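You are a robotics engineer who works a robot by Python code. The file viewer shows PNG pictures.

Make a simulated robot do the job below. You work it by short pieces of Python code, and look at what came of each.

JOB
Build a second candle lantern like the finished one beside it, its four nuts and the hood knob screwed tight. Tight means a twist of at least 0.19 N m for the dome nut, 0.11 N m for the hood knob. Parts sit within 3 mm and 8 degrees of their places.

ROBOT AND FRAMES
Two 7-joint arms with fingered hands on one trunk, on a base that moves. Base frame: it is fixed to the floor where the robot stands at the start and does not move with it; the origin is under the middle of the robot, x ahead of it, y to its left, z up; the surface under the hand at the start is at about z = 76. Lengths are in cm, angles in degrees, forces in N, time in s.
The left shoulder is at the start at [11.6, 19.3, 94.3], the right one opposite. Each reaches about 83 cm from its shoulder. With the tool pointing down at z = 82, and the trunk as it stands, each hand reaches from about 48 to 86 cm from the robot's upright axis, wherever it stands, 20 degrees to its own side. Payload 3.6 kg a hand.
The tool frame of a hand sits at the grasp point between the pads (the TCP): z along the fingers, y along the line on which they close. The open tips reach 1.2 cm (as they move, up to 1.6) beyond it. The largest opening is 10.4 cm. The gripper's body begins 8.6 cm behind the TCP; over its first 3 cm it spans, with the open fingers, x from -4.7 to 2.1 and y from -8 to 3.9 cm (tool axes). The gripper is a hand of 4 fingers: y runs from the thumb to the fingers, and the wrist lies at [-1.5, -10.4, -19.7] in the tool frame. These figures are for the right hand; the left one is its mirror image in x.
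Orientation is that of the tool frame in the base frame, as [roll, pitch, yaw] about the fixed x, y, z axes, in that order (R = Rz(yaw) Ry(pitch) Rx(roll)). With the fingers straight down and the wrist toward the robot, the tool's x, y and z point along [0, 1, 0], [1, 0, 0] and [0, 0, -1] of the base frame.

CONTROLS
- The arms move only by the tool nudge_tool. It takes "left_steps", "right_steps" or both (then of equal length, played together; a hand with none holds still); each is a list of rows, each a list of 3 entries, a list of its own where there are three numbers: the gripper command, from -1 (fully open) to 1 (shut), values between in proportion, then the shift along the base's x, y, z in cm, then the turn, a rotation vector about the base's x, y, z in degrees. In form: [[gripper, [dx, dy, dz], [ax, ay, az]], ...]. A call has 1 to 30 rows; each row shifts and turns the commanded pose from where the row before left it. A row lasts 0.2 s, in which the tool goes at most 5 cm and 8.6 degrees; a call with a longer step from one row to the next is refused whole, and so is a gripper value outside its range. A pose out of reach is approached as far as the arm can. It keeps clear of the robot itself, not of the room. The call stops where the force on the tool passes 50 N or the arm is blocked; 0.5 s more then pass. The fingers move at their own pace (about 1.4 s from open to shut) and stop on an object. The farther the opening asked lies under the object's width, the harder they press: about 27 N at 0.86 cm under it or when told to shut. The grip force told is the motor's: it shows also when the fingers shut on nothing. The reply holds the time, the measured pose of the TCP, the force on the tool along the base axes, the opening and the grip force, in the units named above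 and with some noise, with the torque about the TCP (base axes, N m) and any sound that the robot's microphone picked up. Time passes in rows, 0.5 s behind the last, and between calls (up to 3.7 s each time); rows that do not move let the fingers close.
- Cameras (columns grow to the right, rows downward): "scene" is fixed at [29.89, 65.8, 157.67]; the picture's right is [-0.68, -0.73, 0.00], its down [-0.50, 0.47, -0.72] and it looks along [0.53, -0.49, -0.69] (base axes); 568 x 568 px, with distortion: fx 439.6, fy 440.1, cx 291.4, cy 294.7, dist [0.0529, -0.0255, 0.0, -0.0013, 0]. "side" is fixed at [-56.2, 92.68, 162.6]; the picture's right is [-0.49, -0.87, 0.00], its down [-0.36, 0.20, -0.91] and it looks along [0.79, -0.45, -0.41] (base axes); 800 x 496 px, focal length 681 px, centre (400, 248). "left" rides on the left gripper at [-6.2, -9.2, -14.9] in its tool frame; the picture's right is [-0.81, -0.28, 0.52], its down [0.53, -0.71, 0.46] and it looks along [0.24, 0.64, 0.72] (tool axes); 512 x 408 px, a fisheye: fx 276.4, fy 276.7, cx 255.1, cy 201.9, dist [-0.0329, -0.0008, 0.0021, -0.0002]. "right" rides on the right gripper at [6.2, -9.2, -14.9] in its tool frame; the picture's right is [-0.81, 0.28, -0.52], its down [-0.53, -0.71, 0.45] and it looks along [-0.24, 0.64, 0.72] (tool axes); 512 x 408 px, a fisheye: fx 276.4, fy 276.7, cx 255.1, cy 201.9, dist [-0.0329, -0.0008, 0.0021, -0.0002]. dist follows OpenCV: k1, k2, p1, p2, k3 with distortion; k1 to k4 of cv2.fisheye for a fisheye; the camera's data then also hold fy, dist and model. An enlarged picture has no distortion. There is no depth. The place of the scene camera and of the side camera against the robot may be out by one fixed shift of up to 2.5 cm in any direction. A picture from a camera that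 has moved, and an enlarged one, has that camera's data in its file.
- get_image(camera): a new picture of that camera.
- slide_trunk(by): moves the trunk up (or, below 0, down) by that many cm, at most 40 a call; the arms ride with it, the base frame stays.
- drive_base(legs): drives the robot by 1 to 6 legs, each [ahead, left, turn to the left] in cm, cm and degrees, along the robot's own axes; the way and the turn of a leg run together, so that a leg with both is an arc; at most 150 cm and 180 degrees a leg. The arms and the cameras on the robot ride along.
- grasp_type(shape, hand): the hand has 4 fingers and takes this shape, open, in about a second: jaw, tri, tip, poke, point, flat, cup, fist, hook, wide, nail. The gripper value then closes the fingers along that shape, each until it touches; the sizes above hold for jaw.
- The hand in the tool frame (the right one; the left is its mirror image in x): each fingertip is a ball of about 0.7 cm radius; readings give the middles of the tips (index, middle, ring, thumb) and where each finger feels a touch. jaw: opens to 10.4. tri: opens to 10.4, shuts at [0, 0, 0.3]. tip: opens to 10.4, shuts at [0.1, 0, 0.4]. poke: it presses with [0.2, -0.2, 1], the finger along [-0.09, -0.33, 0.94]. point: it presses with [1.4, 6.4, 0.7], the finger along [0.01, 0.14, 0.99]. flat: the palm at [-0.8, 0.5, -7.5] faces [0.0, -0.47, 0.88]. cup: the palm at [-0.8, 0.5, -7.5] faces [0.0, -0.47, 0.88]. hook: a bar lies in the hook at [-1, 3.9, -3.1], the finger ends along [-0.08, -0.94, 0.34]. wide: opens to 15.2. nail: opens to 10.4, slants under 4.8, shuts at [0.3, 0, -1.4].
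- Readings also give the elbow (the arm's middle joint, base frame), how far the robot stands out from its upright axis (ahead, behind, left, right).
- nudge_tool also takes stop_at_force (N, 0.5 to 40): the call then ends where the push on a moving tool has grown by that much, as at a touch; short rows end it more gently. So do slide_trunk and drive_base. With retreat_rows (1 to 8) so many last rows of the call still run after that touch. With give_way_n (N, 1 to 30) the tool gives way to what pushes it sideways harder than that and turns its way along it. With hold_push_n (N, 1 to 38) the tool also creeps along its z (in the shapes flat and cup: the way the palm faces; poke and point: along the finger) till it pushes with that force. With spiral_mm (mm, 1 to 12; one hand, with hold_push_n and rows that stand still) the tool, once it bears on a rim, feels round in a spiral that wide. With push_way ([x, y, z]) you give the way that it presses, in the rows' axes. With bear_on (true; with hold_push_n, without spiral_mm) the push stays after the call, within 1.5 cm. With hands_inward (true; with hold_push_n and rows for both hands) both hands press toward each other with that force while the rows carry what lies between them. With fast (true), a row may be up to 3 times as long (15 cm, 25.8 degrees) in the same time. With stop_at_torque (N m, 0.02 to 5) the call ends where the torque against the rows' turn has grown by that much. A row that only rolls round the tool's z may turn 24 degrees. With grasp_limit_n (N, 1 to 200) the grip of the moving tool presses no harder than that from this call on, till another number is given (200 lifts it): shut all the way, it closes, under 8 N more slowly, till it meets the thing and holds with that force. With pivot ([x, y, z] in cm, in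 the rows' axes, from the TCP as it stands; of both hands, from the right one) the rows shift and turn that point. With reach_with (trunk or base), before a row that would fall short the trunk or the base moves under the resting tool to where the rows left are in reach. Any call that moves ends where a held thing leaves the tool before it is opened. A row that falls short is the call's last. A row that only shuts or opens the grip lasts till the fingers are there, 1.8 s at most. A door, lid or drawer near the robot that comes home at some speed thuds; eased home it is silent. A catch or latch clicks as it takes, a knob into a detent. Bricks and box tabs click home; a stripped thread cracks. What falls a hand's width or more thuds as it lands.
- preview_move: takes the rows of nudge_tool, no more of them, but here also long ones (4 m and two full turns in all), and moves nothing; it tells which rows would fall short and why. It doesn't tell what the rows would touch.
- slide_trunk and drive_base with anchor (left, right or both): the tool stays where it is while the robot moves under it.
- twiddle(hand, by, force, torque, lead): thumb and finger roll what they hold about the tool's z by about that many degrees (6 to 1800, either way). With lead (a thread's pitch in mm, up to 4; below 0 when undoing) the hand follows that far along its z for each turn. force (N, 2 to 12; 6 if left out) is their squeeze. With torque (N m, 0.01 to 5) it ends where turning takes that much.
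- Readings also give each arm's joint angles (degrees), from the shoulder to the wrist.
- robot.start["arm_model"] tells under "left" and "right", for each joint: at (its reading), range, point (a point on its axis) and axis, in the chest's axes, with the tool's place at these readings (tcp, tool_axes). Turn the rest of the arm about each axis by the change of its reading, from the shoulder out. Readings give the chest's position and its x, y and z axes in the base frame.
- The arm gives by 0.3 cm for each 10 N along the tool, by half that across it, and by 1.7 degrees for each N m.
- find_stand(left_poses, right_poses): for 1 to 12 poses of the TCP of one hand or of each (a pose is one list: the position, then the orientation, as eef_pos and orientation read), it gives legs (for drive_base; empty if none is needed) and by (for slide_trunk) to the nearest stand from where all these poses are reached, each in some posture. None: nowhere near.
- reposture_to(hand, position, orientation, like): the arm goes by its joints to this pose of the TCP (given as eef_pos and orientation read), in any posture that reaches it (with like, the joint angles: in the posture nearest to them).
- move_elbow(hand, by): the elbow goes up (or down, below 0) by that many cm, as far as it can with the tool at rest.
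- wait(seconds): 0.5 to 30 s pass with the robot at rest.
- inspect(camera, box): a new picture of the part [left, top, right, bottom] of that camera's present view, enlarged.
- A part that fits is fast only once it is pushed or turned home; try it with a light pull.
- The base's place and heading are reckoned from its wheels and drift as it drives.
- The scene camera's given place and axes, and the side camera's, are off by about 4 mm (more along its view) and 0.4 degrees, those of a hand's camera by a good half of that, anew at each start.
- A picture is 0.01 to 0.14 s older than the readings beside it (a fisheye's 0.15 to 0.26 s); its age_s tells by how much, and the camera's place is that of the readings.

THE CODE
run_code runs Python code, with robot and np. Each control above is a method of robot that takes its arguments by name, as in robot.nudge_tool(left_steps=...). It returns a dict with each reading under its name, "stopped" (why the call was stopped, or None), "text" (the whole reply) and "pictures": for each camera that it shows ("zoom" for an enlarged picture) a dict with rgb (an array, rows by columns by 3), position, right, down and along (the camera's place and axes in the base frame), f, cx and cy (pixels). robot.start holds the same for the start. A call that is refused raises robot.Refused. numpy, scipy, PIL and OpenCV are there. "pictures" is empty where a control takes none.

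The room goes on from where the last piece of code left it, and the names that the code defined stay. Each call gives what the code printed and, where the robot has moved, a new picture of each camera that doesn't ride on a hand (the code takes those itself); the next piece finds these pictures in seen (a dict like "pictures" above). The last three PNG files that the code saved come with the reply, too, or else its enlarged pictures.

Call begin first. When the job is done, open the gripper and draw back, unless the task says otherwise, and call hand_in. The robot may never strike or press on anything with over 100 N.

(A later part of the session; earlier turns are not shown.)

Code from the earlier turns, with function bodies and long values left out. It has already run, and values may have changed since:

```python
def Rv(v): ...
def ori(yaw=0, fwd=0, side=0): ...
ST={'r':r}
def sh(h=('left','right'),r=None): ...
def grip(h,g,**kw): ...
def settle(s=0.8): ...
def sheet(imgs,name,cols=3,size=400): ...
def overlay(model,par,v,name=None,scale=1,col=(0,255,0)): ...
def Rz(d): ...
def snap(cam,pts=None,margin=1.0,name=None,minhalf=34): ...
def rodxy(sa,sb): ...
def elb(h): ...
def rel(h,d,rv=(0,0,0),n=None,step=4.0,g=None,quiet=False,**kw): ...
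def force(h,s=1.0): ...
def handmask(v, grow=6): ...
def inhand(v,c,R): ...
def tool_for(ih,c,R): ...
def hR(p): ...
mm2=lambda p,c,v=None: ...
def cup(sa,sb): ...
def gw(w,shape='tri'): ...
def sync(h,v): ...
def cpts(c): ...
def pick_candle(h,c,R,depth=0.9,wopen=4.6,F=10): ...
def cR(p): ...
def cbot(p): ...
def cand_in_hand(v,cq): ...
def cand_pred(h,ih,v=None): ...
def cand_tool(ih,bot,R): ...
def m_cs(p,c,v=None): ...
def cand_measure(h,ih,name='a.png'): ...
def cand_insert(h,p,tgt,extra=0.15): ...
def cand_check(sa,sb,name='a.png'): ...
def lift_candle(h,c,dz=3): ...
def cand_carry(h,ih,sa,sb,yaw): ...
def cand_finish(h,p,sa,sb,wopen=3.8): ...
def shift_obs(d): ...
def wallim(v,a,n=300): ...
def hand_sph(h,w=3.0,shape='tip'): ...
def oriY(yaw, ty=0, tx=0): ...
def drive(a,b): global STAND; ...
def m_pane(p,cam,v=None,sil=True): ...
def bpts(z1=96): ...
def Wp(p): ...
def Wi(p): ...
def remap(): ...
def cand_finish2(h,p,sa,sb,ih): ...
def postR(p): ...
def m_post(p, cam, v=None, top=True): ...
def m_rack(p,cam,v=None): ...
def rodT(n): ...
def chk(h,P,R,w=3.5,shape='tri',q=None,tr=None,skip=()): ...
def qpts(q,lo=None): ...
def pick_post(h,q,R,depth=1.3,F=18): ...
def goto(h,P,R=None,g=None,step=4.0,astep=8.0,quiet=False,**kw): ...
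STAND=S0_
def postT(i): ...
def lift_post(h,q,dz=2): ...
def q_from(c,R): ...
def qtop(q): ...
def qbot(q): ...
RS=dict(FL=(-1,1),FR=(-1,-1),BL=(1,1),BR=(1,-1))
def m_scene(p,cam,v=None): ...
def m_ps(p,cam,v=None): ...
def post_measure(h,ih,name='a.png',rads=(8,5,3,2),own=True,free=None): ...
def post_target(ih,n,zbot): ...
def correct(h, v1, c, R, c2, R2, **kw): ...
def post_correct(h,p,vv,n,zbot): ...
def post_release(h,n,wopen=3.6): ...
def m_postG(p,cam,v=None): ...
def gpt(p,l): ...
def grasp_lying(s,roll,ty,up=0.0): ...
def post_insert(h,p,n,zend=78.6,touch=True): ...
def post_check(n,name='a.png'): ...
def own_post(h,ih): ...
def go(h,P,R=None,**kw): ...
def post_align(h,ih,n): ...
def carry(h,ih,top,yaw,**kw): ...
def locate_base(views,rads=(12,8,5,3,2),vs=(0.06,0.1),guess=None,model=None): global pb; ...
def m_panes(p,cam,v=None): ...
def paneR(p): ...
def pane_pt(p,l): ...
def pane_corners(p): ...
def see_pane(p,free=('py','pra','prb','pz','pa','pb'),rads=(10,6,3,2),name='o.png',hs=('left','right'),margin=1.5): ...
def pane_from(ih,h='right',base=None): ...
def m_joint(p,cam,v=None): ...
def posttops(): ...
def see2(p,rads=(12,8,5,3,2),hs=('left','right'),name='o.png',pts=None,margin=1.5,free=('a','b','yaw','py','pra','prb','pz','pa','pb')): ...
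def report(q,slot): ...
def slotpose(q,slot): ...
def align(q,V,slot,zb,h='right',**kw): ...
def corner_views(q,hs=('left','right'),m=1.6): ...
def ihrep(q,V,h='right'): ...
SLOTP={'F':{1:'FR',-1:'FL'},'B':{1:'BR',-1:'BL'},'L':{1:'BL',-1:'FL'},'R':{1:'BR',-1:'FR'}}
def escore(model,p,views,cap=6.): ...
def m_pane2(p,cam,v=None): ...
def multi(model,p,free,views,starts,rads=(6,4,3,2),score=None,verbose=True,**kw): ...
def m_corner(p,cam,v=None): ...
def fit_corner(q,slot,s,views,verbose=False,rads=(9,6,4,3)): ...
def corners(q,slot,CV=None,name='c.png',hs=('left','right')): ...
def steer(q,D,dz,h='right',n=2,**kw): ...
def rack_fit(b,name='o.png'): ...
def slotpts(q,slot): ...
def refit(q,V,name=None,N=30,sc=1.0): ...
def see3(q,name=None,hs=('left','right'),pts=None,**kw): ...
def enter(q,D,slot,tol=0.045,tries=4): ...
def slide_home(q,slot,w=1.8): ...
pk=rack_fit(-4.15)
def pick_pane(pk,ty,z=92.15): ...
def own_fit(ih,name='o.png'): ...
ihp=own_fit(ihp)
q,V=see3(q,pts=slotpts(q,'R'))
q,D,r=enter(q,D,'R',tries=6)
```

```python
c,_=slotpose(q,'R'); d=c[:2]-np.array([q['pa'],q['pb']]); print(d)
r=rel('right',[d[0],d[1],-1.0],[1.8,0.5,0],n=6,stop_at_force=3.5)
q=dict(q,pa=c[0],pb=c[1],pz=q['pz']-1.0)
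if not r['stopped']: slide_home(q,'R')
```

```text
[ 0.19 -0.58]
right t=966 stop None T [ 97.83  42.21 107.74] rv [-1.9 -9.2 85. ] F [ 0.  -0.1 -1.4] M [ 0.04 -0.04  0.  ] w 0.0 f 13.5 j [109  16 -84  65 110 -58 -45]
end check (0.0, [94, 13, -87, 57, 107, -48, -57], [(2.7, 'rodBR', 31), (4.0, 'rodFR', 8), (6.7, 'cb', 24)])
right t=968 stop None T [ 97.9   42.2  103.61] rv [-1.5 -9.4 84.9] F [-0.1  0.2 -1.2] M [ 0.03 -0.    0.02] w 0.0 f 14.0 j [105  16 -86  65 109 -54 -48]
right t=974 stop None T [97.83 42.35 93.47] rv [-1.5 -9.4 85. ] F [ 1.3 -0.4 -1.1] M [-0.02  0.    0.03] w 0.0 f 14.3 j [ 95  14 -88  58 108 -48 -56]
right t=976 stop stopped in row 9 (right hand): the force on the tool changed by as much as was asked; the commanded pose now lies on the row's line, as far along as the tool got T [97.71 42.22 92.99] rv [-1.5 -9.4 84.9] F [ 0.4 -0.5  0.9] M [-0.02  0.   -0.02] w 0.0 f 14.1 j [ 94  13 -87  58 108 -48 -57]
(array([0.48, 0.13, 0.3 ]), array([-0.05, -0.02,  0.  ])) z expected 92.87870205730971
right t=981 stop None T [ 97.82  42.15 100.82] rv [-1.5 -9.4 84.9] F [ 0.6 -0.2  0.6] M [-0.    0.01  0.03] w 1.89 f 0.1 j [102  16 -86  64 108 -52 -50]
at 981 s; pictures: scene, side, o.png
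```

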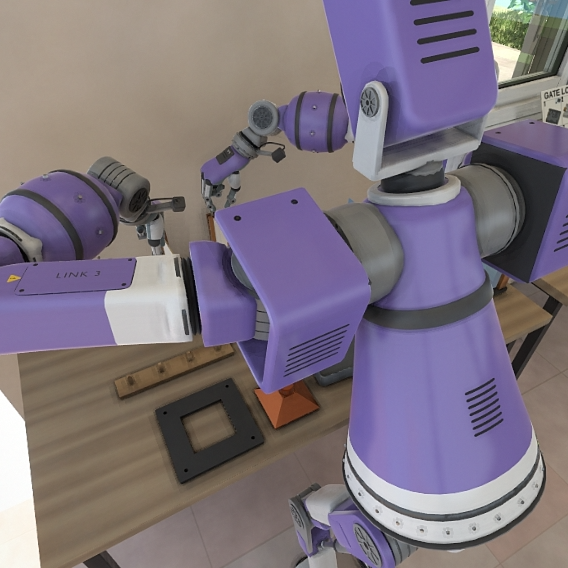

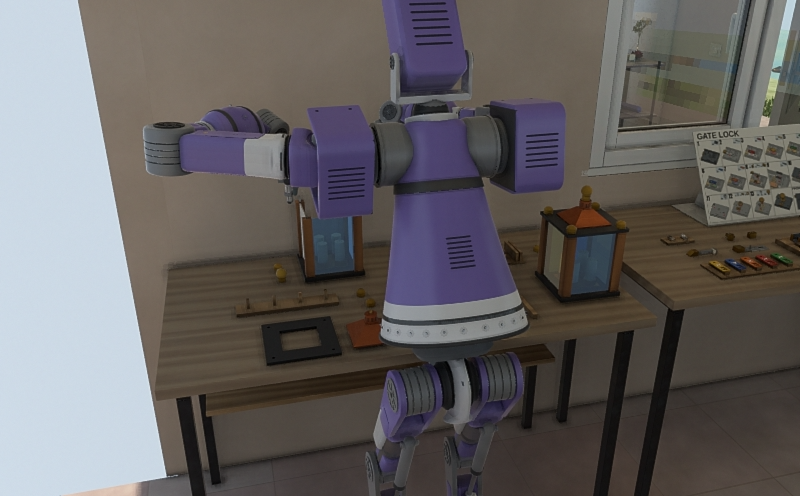

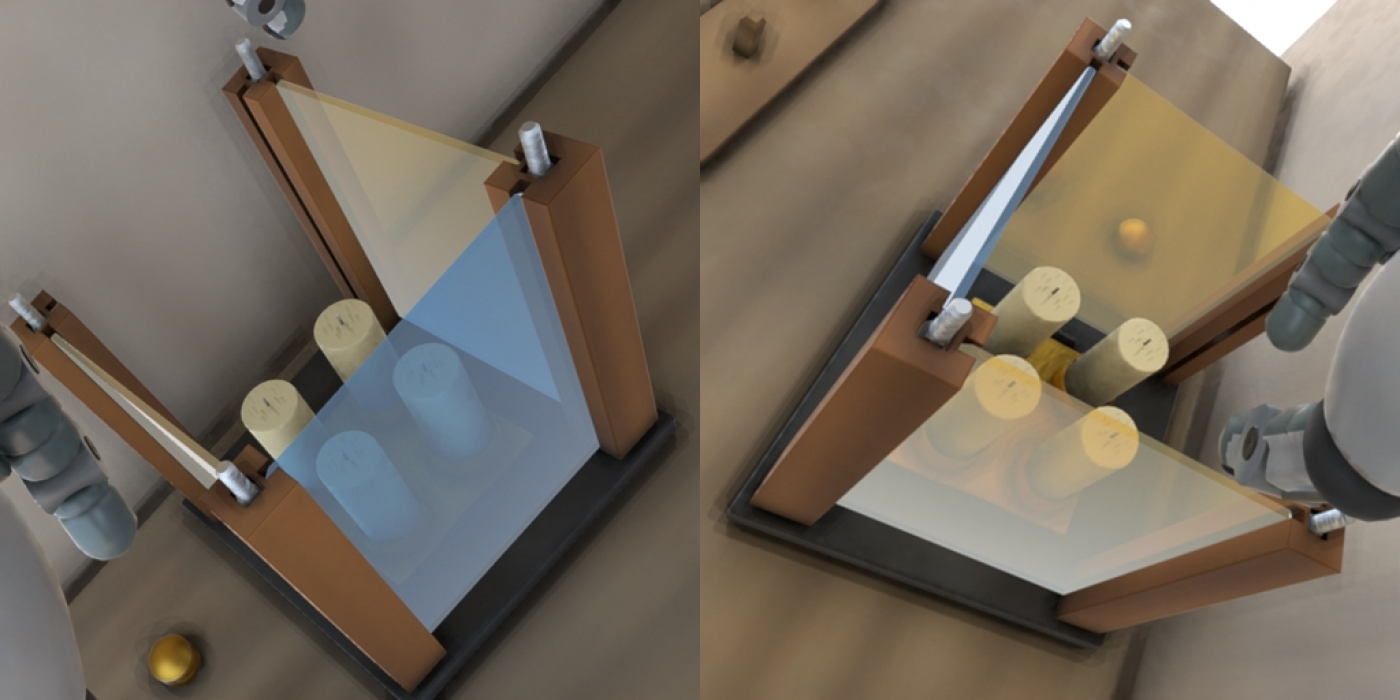

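```python
S0=STAND
for st in [S0,(42.5,36),(42.5,39),(43.5,38)]:
    STAND=st; print(st)
    for nm,h,P,R in [('pick','right',[90,6.3,92.1],oriY(85,0)),('Bhi','right',[104.5,49.1,113],oriY(-5,0,0)@Rv([-3.5,0,0])),('Blo','right',[104.5,49.1,93],ori(-5,3.5)),('obs','left',[100,68,107],ori(-70,5,-8))]:
        print('  ',nm,chk(h,P,R,0.3 if h=='right' else 3.8,'tip',skip=('panes',),q=[120,10,-100,70,70,-70,80] if nm[0]=='B' else None))
STAND=S0
```

```text
(np.float64(39.241602643886274), np.float64(35.898773265103884), -0.5)
   pick (0.0, [91, 56, -83, 69, 121, -69, -83], [(5.5, 'modeltop', 37), (9.5, 'modelhood', 36), (10.9, 'model', 0)])
   Bhi (0.01, [122, -17, -99, 35, 72, -70, 61], [(1.4, 'wall', 20), (16.6, 'rodBL', 23), (16.6, 'rodBR', 23)])
   Blo (0.01, [100, -21, -107, 26, 59, -54, 69], [(1.4, 'wall', 20), (2.2, 'rodBR', 31), (4.6, 'rodBL', 22)])
   obs (0.01, [111, 47, -92, 43, 137, -77, -80], [(5.4, 'wall', 12), (13.2, 'rodBL', 24), (15.4, 'rodFL', 24)])
(42.5, 36)
   pick (0.01, [90, 63, -84, 80, 121, -66, -81], [(5.6, 'modeltop', 37), (9.8, 'modelhood', 36), (10.9, 'model', 0)])
   Bhi (0.0, [124, -9, -100, 54, 70, -74, 73], [(1.4, 'wall', 20), (16.6, 'rodBL', 23), (16.6, 'rodBR', 23)])
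   Blo (0.0, [104, -12, -111, 49, 56, -60, 84], [(1.4, 'wall', 20), (2.2, 'rodBR', 31), (4.6, 'rodBL', 22)])
   obs (0.0, [113, 56, -94, 58, 136, -71, -76], [(5.4, 'wall', 12), (13.2, 'rodBL', 24), (15.4, 'rodFL', 24)])
(42.5, 39)
   pick (0.0, [89, 64, -84, 75, 123, -69, -86], [(6.2, 'modeltop', 36), (10.0, 'modelhood', 36), (10.9, 'model', 0)])
   Bhi (0.01, [125, -3, -100, 62, 69, -74, 75], [(1.4, 'wall', 20), (16.6, 'rodBL', 23), (16.6, 'rodBR', 23)])
   Blo (0.0, [106, -6, -111, 58, 54, -61, 87], [(1.4, 'wall', 20), (2.2, 'rodBR', 31), (4.6, 'rodBL', 22)])
   obs (0.0, [112, 56, -94, 64, 134, -67, -71], [(5.4, 'wall', 12), (13.2, 'rodBL', 24), (15.4, 'rodFL', 24)])
(43.5, 38)
   pick (0.0, [89, 65, -84, 80, 122, -67, -83], [(6.0, 'modeltop', 37), (10.0, 'modelhood', 36), (10.9, 'model', 0)])
   Bhi (0.01, [125, -4, -100, 63, 69, -75, 76], [(1.4, 'wall', 20), (16.6, 'rodBL', 23), (16.6, 'rodBR', 23)])
   Blo (0.0, [106, -7, -111, 59, 54, -62, 89], [(1.4, 'wall', 20), (2.2, 'rodBR', 31), (4.6, 'rodBL', 22)])
   obs (0.0, [113, 58, -95, 66, 135, -67, -71], [(5.4, 'wall', 12), (13.2, 'rodBL', 24), (15.4, 'rodFL', 24)])
at 981 s; pictures: none, as the robot has not moved
```

```python
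go('right',[95,40,107],None)
go('right',[94,26,106],ori(50,0,12))
go('left',[90,66,107],ori(-40,5,-8))
drive(42.0,39.0)
go('left',[95,66,107],ori(-45,5,-8)); settle()
V=[handmask(snap(h,bpts(),1.5)) for h in('left','right')]
sheet(locate_base(V,rads=(20,12,8,5,3,2)),'o.png',2,700); print(STAND)
```

```text
drive None [41.79 38.99 -0.5 ]
a=97.852(0.05) b=49.105(0.05) yaw=0.056(0.07) | n,med [(494, 0.46), (515, 0.32)]
(np.float64(41.79718566554665), np.float64(38.99733670957315), -0.5)
at 989 s; pictures: scene, side, o.png
```

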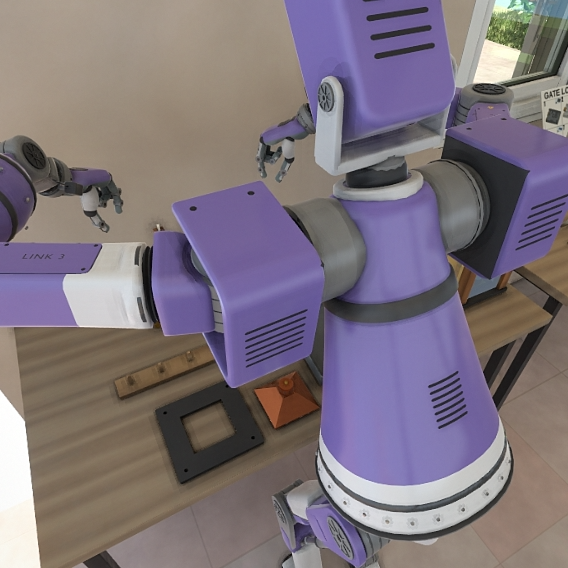

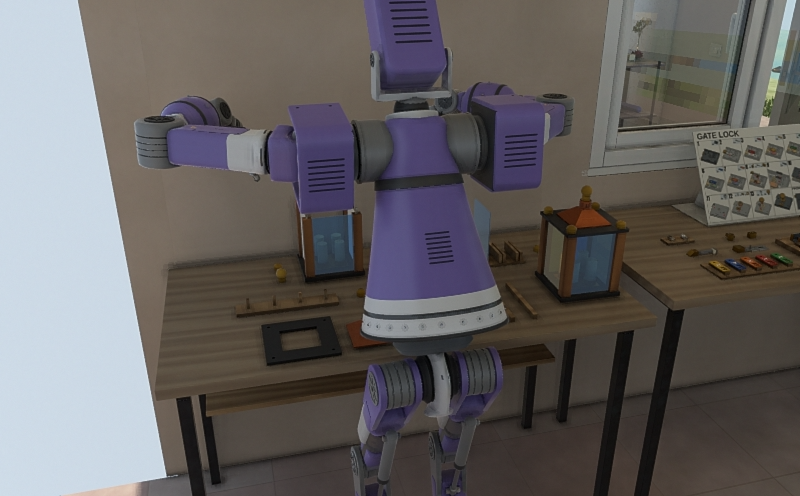

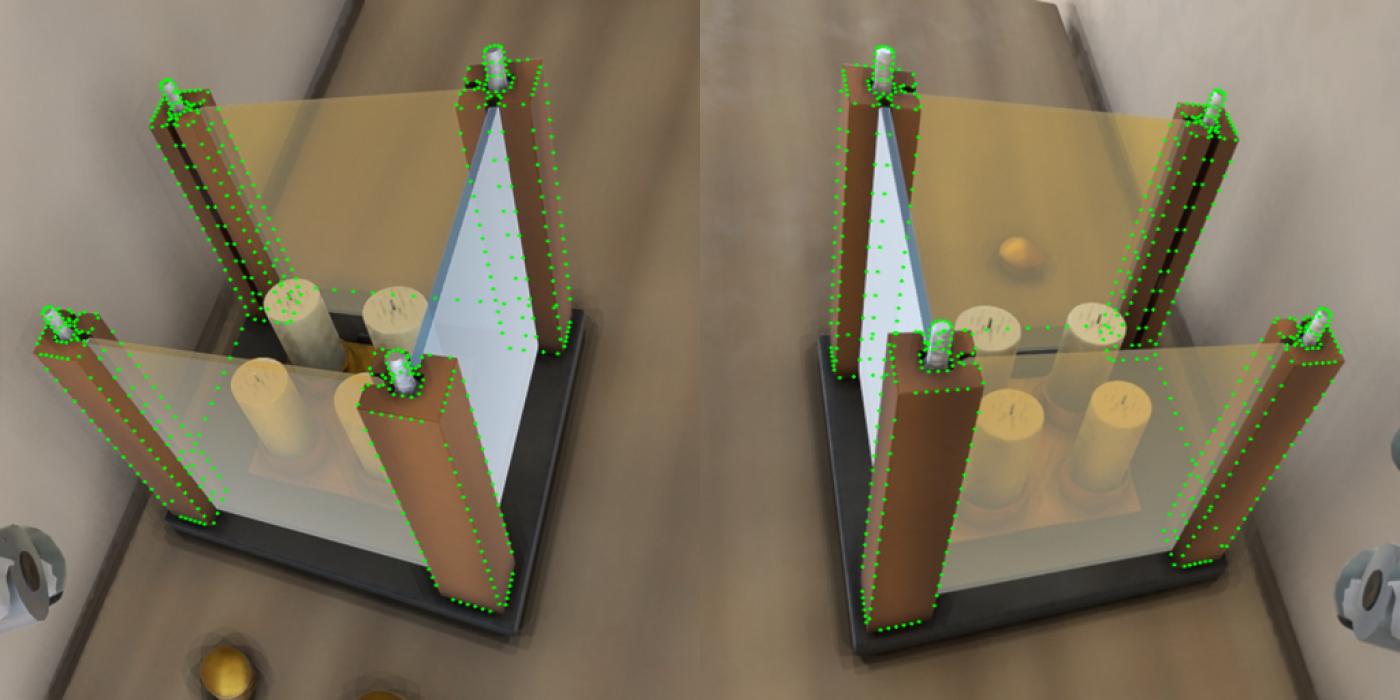

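```python
go('right',[90,12,106],oriY(85,0),g=gw(2.6)); go('right',[90.0,6.2,104],oriY(85,0)); print(elb('right'))
go('right',[90.0,6.2,96.7],oriY(85,0)); settle(); sh('right'); print(elb('right'))
pk=rack_fit(6.3)
```

```text
[ 61.85  -7.43 123.34]
right t=992 stop None T [90.12  6.02 96.69] rv [ 0.1  0.2 85. ] F [ 0.2  0.3 -0.4] M [ 0.01  0.   -0.02] w 2.57 f 0.0 j [ 94  64 -82  75 122 -74 -82]
[ 62.16  -6.68 120.98]
score 3.11 {'pa': 90.05, 'pb': 6.22, 'py': -0.68, 'pra': -0.03}
at 992 s; pictures: scene, side, o.png
```

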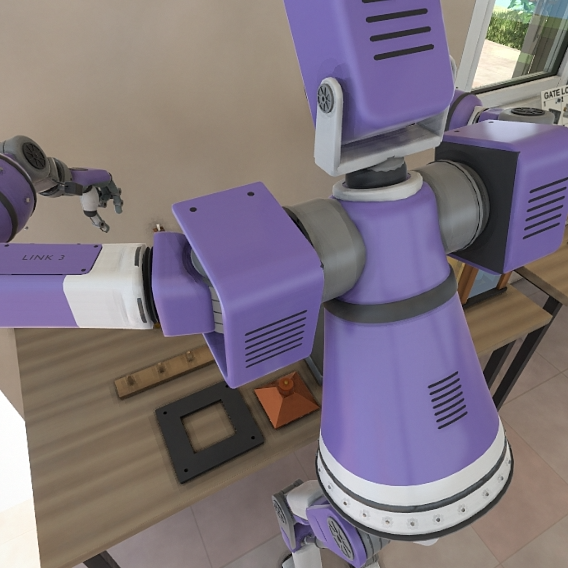

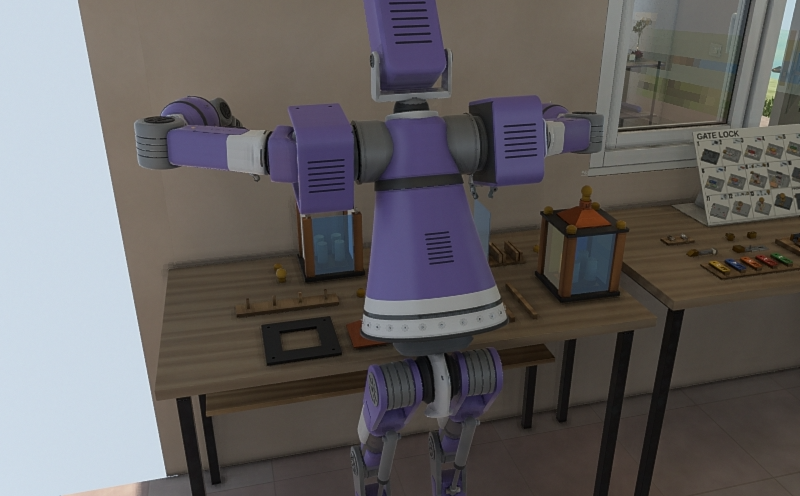

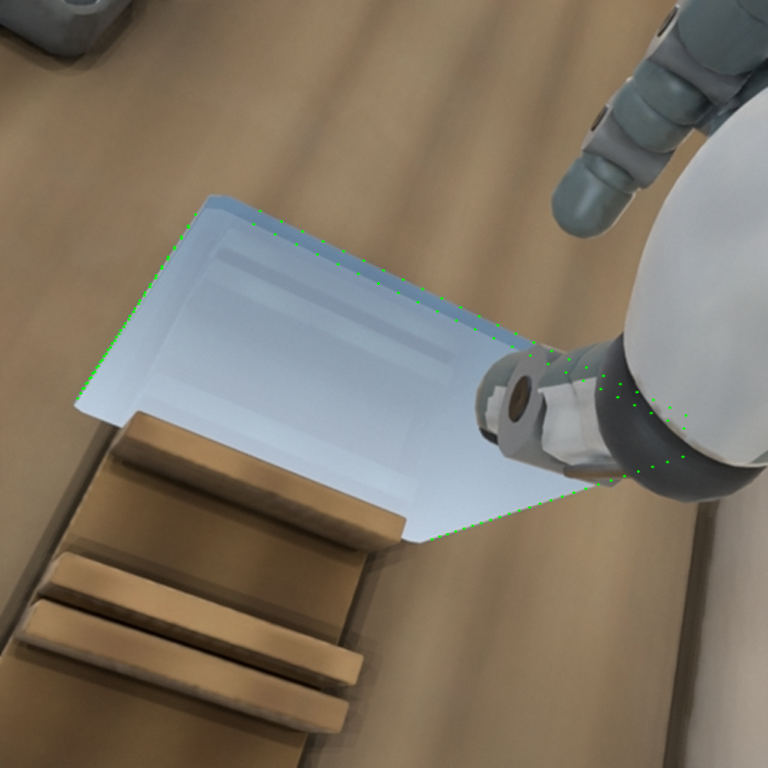

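```python
ihp=pick_pane(pk,0,z=92.2)
rel('right',[0,0,5],step=1,quiet=True,stop_at_force=5); settle(); sh('right')
ihp=own_fit(ihp,'o1.png'); print(ihp[0])
go('left',[99,69,107],ori(-68,5,-8)); sh('left')
for top,yaw in [([90,15,106],0),([91,22,111],-20),([94,28,114.5],-50),([98,35,114.5],-90),([102.5,49.1,114.5],-90)]:
    P,R=tool_for(ihp,top,Rz(yaw)); c=chk('right',P,R,0.3,'tip'); print(c)
    assert c[0]<0.1 and c[2][0][0]>1.5
    carry('right',ihp,top,yaw,step=1.2,astep=3.0)
settle(1.0); sh('right')
q=pane_from(ihp)
q,V=see3(q,'o.png',pts=slotpts(q,'B'),sc=1.5); report(q,'B'); ihrep(q,V)
```

```text
right t=998 stop None T [90.13  6.07 92.28] rv [-0.1  0.3 84.3] F [0.9 0.2 0.6] M [ 0.   -0.01 -0.02] w 0.67 f 13.9 j [ 89  62 -82  72 122 -70 -86]
[ 62.49  -6.13 118.86] [[0.17, 0.3, 0.29], None, None, [0.14, -0.02, 0.19]]
None (array([ 0.22, -0.05, -1.6 ]), array([-0.  , -0.02,  0.  ])) [[0.18, 0.23, 0.28], None, None, [0.18, -0.03, 0.28]]
right t=1004 stop None T [ 89.99   6.13 102.14] rv [-0.1  0.3 84.4] F [-0.5  0.1 -1.9] M [ 0.05 -0.02  0.01] w 0.68 f 13.8 j [101  65 -82  77 122 -79 -77]
score 2.98 {'pa': 89.87, 'pb': 6.28, 'pz': 103.47, 'py': 1.31, 'pra': -1.6, 'prb': 0.15}
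[ 0.21  0.11 -1.29]
left t=1005 stop None T [ 99.    68.88 106.91] rv [ -4.3  -9.3 -67.7] F [-0.2  0.4 -0.3] M [-0.02 -0.01  0.  ] w 3.84 f 0.0 j [111  58 -93  67 133 -66 -69]
(0.0, [104, 62, -82, 89, 120, -72, -61], [(10.5, 'panes', 23), (12.6, 'modeltop', 39), (13.7, 'wall', 6)])
(0.0, [110, 59, -82, 102, 106, -62, -23], [(13.1, 'wall', 12), (14.6, 'modeltop', 39), (17.8, 'panes', 23)])
(0.0, [120, 49, -88, 108, 82, -63, 28], [(10.2, 'wall', 12), (19.6, 'modeltop', 39), (20.3, 'rodFR', 24)])
(0.0, [123, 26, -92, 98, 64, -84, 79], [(7.6, 'wall', 20), (17.6, 'rodBR', 24), (17.7, 'rodFR', 23)])
(0.01, [122, -3, -93, 63, 65, -81, 75], [(3.2, 'wall', 20), (16.8, 'rodBR', 24), (16.9, 'rodBL', 24)])
right t=1020 stop None T [102.34  48.96 113.16] rv [ 0.  -1.3 -6.7] F [-0.1  0.2 -1.2] M [-0.    0.01  0.  ] w 0.47 f 14.4 j [121  -2 -93  65  65 -81  75]
score 2.66 {'a': 97.77, 'b': 49.13, 'yaw': -0.05, 'py': -89.94, 'pra': -0.8, 'prb': 0.82, 'pz': 114.34, 'pa': 102.54, 'pb': 49.21}
(1, 1) along -0.33 across -2.26 z 97.49
(-1, 1) along -0.33 across -2.28 z 97.67
(0, 0) along -0.09 across -2.03 z 114.34
ih [ 0.31  0.14 -1.18] [0.77 0.73 0.08] tool [102.39  48.92 113.16] [ 0.03 -1.31 -6.72] EST [102.38  48.92 113.19] [ 0.03 -1.39 -6.81]
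at 1019 s; pictures: scene, side, o1.png, o.png
```

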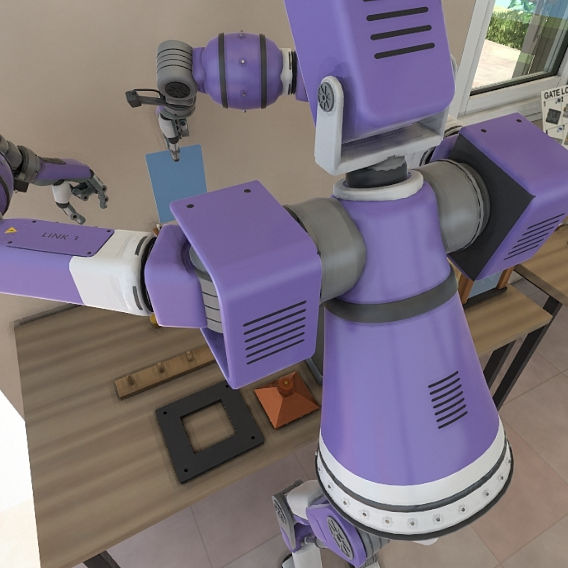

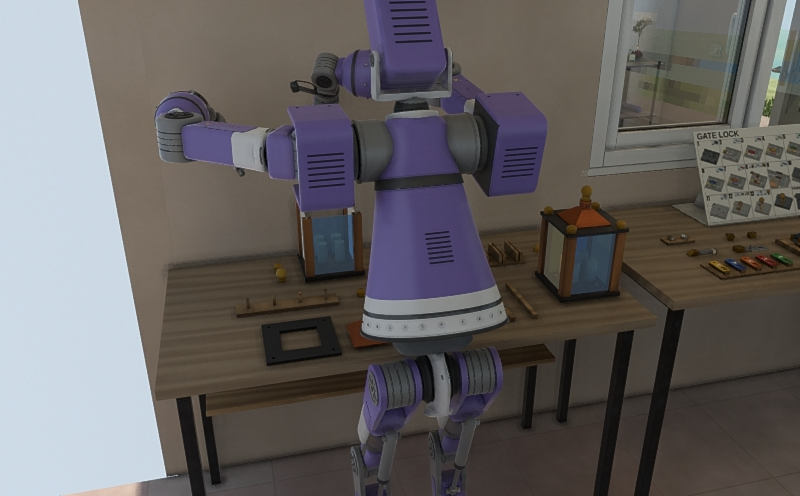

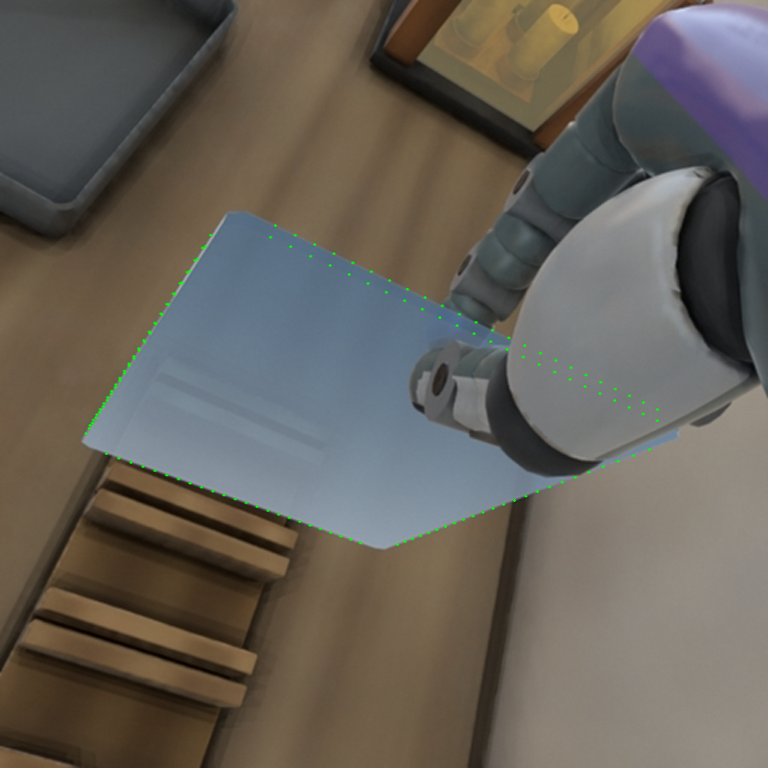

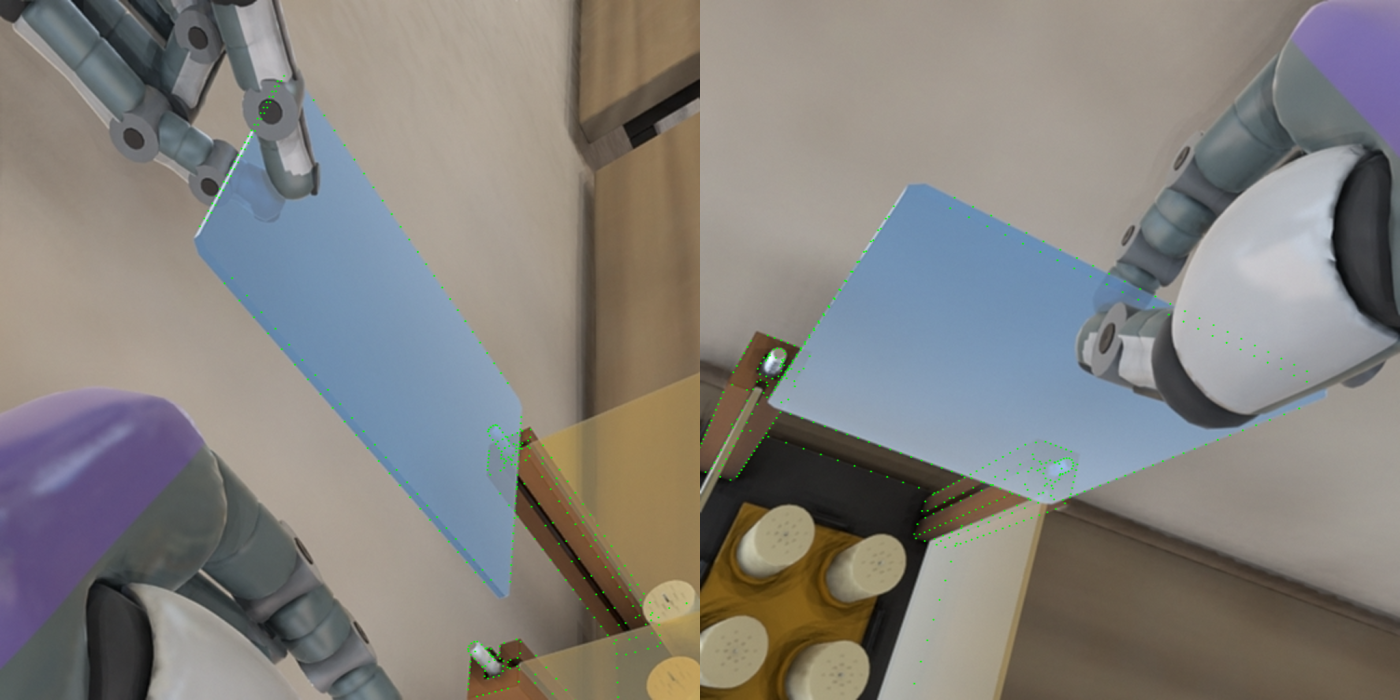

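```python
q=align(q,V,'B',97.2,stop_at_force=3); sh('right'); q,V=see3(q,pts=slotpts(q,'B')); report(q,'B'); ihrep(q,V)
q=align(q,V,'B',96.5); q,V=see3(q,pts=slotpts(q,'B')); report(q,'B'); ihrep(q,V)
q=align(q,V,'B',95.05); q,V=see3(q,pts=slotpts(q,'B')); report(q,'B'); ihrep(q,V)
D=corners(q,'B',name='c0.png'); print(force('right'))
```

```text
correct [ 2.05 -0.1  -0.37] [-0.82 -0.8  -0.11]
right t=1022 stop None T [104.45  48.72 112.82] rv [-0.4 -2.2 -6.6] F [ 0.  -1.2 -1. ] M [-0.01  0.01  0.01] w 0.47 f 13.8 j [120  -4 -93  59  64 -79  72]
score 2.44 {'a': 97.79, 'b': 49.13, 'yaw': -0.01, 'py': -89.99, 'pra': -0.14, 'prb': 0.57, 'pz': 113.96, 'pa': 104.56, 'pb': 49.08}
(1, 1) along -0.12 across -0.07 z 97.13
(-1, 1) along -0.12 across -0.07 z 97.25
(0, 0) along 0.05 across -0.03 z 113.96
ih [ 0.29  0.16 -1.15] [0.91 0.98 0.16] tool [104.41  48.8  112.81] [-0.44 -2.1  -6.69] EST [104.43  48.8  112.82] [-0.69 -2.17 -6.88]
correct [ 0.03  0.04 -0.69] [-0.57 -0.14 -0.02]
score 2.47 {'a': 97.75, 'b': 49.14, 'yaw': -0.08, 'py': -91.07, 'pra': -0.49, 'prb': 0.38, 'pz': 113.26, 'pa': 104.62, 'pb': 49.1}
(1, 1) along -0.09 across -0.17 z 96.45
(-1, 1) along -0.08 across 0.04 z 96.53
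(0, 0) along 0.03 across 0.08 z 113.26
ih [ 0.28  0.2  -1.11] [1.46 1.65 1.19] tool [104.43  48.81 112.15] [-1.39 -2.26 -6.74] EST [104.45  48.82 112.15] [-1.29 -2.32 -6.83]
correct [-0.06  0.02 -1.44] [-0.38 -0.49  0.99]
score 2.50 {'a': 97.79, 'b': 49.14, 'yaw': -0.02, 'py': -90.39, 'pra': -0.29, 'prb': 0.18, 'pz': 111.83, 'pa': 104.55, 'pb': 49.17}
(1, 1) along -0.10 across -0.17 z 95.04
(-1, 1) along -0.10 across -0.09 z 95.08
(0, 0) along -0.04 across -0.04 z 111.83
ih [ 0.29  0.19 -1.14] [1.67 1.66 1.48] tool [104.38  48.87 110.68] [-1.59 -2.69 -5.77] EST [104.4   48.85 110.72] [-1.63 -2.81 -5.85]
BR along,across,z [-0.11 -0.16  0.51] post yaw 1.3
BL along,across,z [-0.07 -0.08  0.58] post yaw -0.2
(array([-0.24, -0.68, -1.  ]), array([0.02, 0.01, 0.  ]))
at 1026 s; pictures: scene, side, c0.png
```

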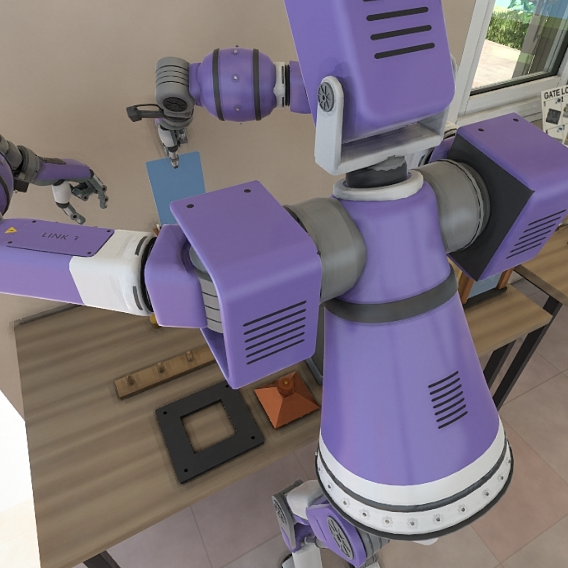

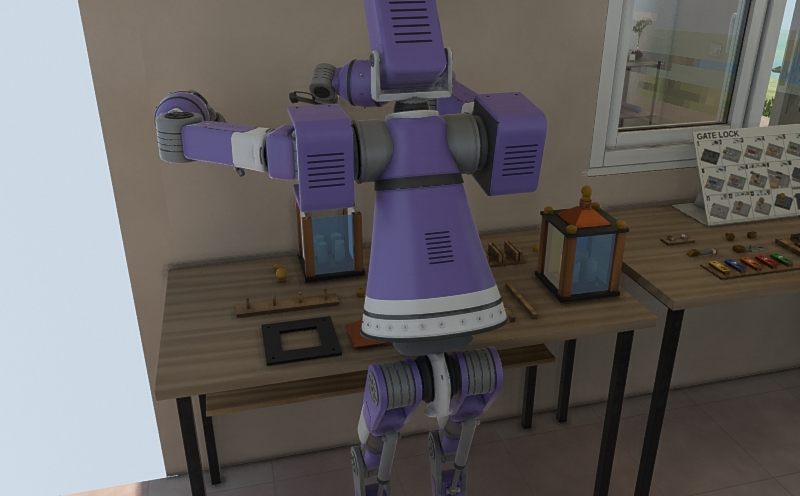

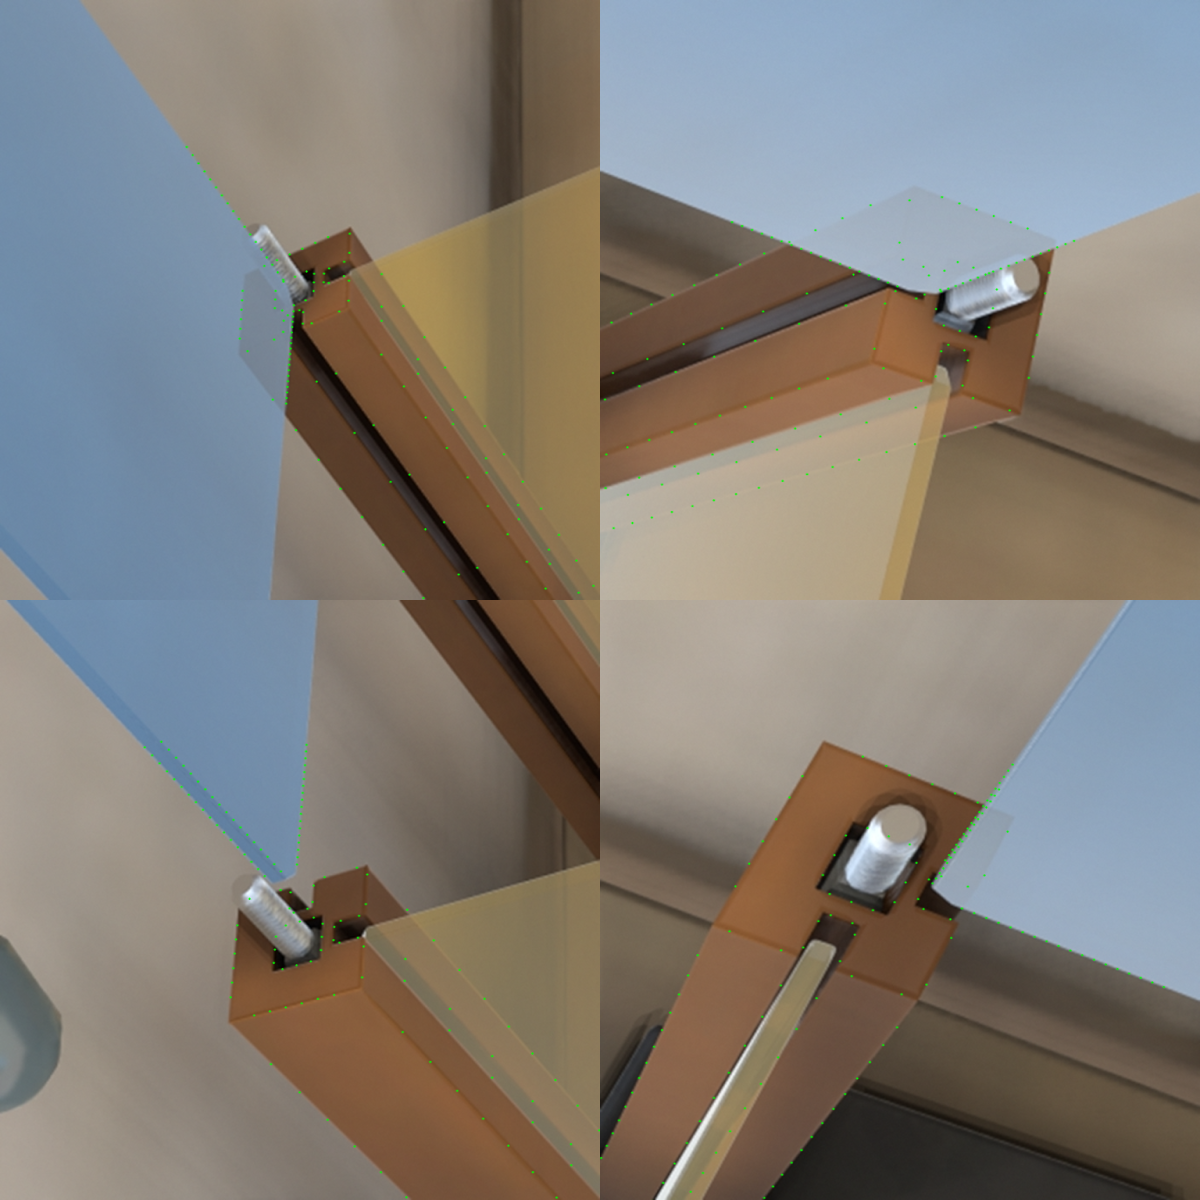

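```python
def enter(q,D,slot,tol=0.05,tries=6):
    for i in range(tries):
        if np.abs(D[:,1]).max()<tol and abs(D[:,0].mean())<0.1 and D[:,2].min()<0.42: break
        q=steer(q,D,0.28-D[:,2].min())
        q,V=see3(q,pts=slotpts(q,slot),N=12,sc=0.7); D=corners(q,slot,name=None)
    else:
        if np.abs(D[:,1]).max()>0.07: return q,D,None
    r=rel('right',[0,0,-1.2],n=12,stop_at_force=2.0); print(force('right'))
    CV=[[snap(h,[[*rodxy(*RS[n]),94.7]],1.8) for h in('left','right')] for n in SLOTP[slot].values()]
    sheet([x['rgb'] for c in CV for x in c],'c.png',2,500)
    return q,D,r
q,D,r=enter(q,D,'B')
```

```text
steer [ 0.12 -0.09 -0.23] 0.4034989265710527
score 2.45 {'a': 97.81, 'b': 49.17, 'yaw': 0.03, 'py': -90.3, 'pra': -0.33, 'prb': 0.07, 'pz': 111.56, 'pa': 104.72, 'pb': 49.16}
BR along,across,z [-0.03 -0.03  0.27] post yaw 1.3
BL along,across,z [0.01 0.05 0.32] post yaw -0.2
steer [-0.01 -0.01  0.01] 0.3773063434766218
score 2.45 {'a': 97.73, 'b': 49.14, 'yaw': -0.04, 'py': -89.89, 'pra': -0.31, 'prb': 0.06, 'pz': 111.55, 'pa': 104.61, 'pb': 49.04}
BR along,across,z [0.06 0.   0.28] post yaw 1.2
BL along,across,z [ 0.1  -0.01  0.32] post yaw -0.3
right t=1031 stop None T [104.56  48.75 109.29] rv [-1.6 -2.7 -5.3] F [ 0.3 -1.1 -2.6] M [-0.03 -0.06  0.01] w 0.47 f 14.0 j [117  -3 -95  60  61 -76  73]
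(array([ 0.38,  0.92, -0.9 ]), array([-0.01,  0.01, -0.01]))
at 1032 s; pictures: scene, side, c.png
```

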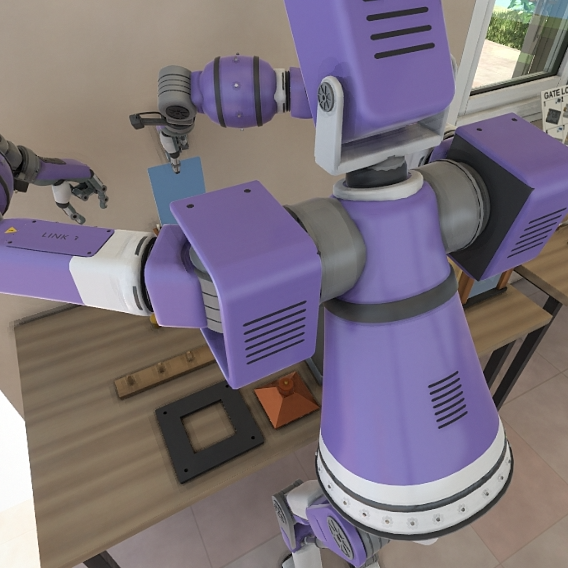

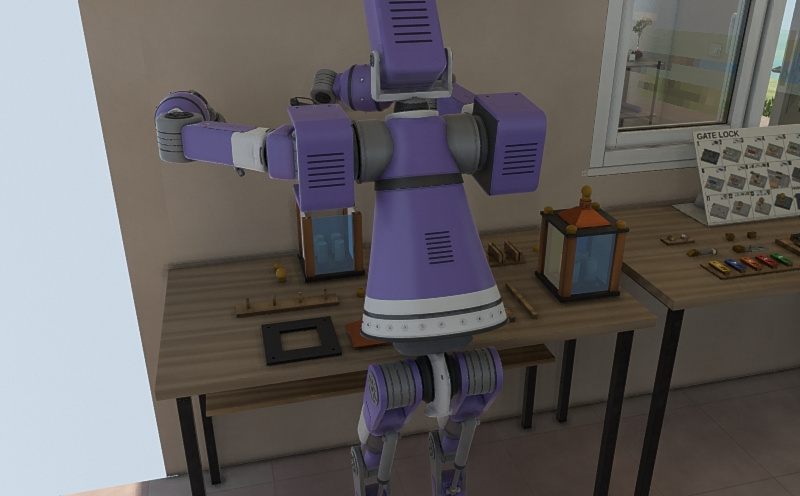

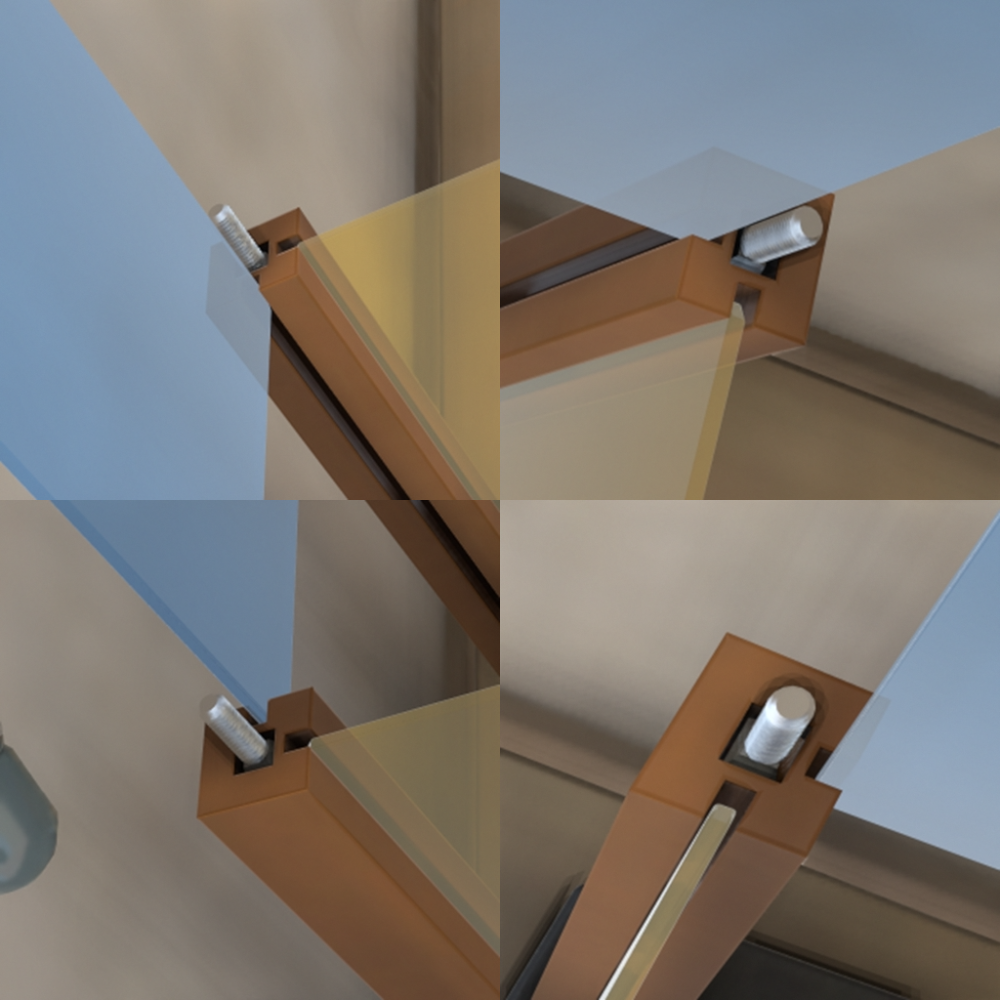

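```python
slide_home(q,'B',w=1.4)
```

```text
end check (0.0, [102, -7, -104, 52, 50, -64, 80], [(1.1, 'wall', 26), (2.0, 'rodBR', 31), (4.9, 'rodBL', 8)])
right t=1035 stop None T [104.42  48.84 105.22] rv [-1.6 -2.7 -5.3] F [ 0.7 -0.7 -1.8] M [-0.    0.01  0.04] w 0.61 f 13.4 j [112  -3 -94  61  55 -75  74]
right t=1040 stop None T [104.38  48.92  93.83] rv [-1.6 -2.6 -5.3] F [ 0.  -0.8 -0.8] M [0.03 0.02 0.04] w 0.54 f 14.0 j [ 96  -5 -92  55  40 -69  76]
right t=1042 stop stopped in row 9 (right hand): the force on the tool changed by as much as was asked; the commanded pose now lies on the row's line, as far along as the tool got T [104.46  48.95  93.1 ] rv [-1.6 -2.7 -5.2] F [ 0.8  0.2 -0.6] M [-0.01  0.02  0.01] w 0.58 f 13.9 j [ 96  -5 -92  54  40 -69  76]
(array([-0.32,  0.85, -0.4 ]), array([ 0.  , -0.01,  0.03])) z expected 93.19859171936827
right t=1047 stop None T [104.31  48.75 101.15] rv [-1.6 -2.6 -5.4] F [ 0.5 -0.6  0.5] M [-0.01  0.03 -0.04] w 1.44 f 0.1 j [102  -3 -87  60  44 -77  72]
at 1047 s; pictures: scene, side, o.png
```

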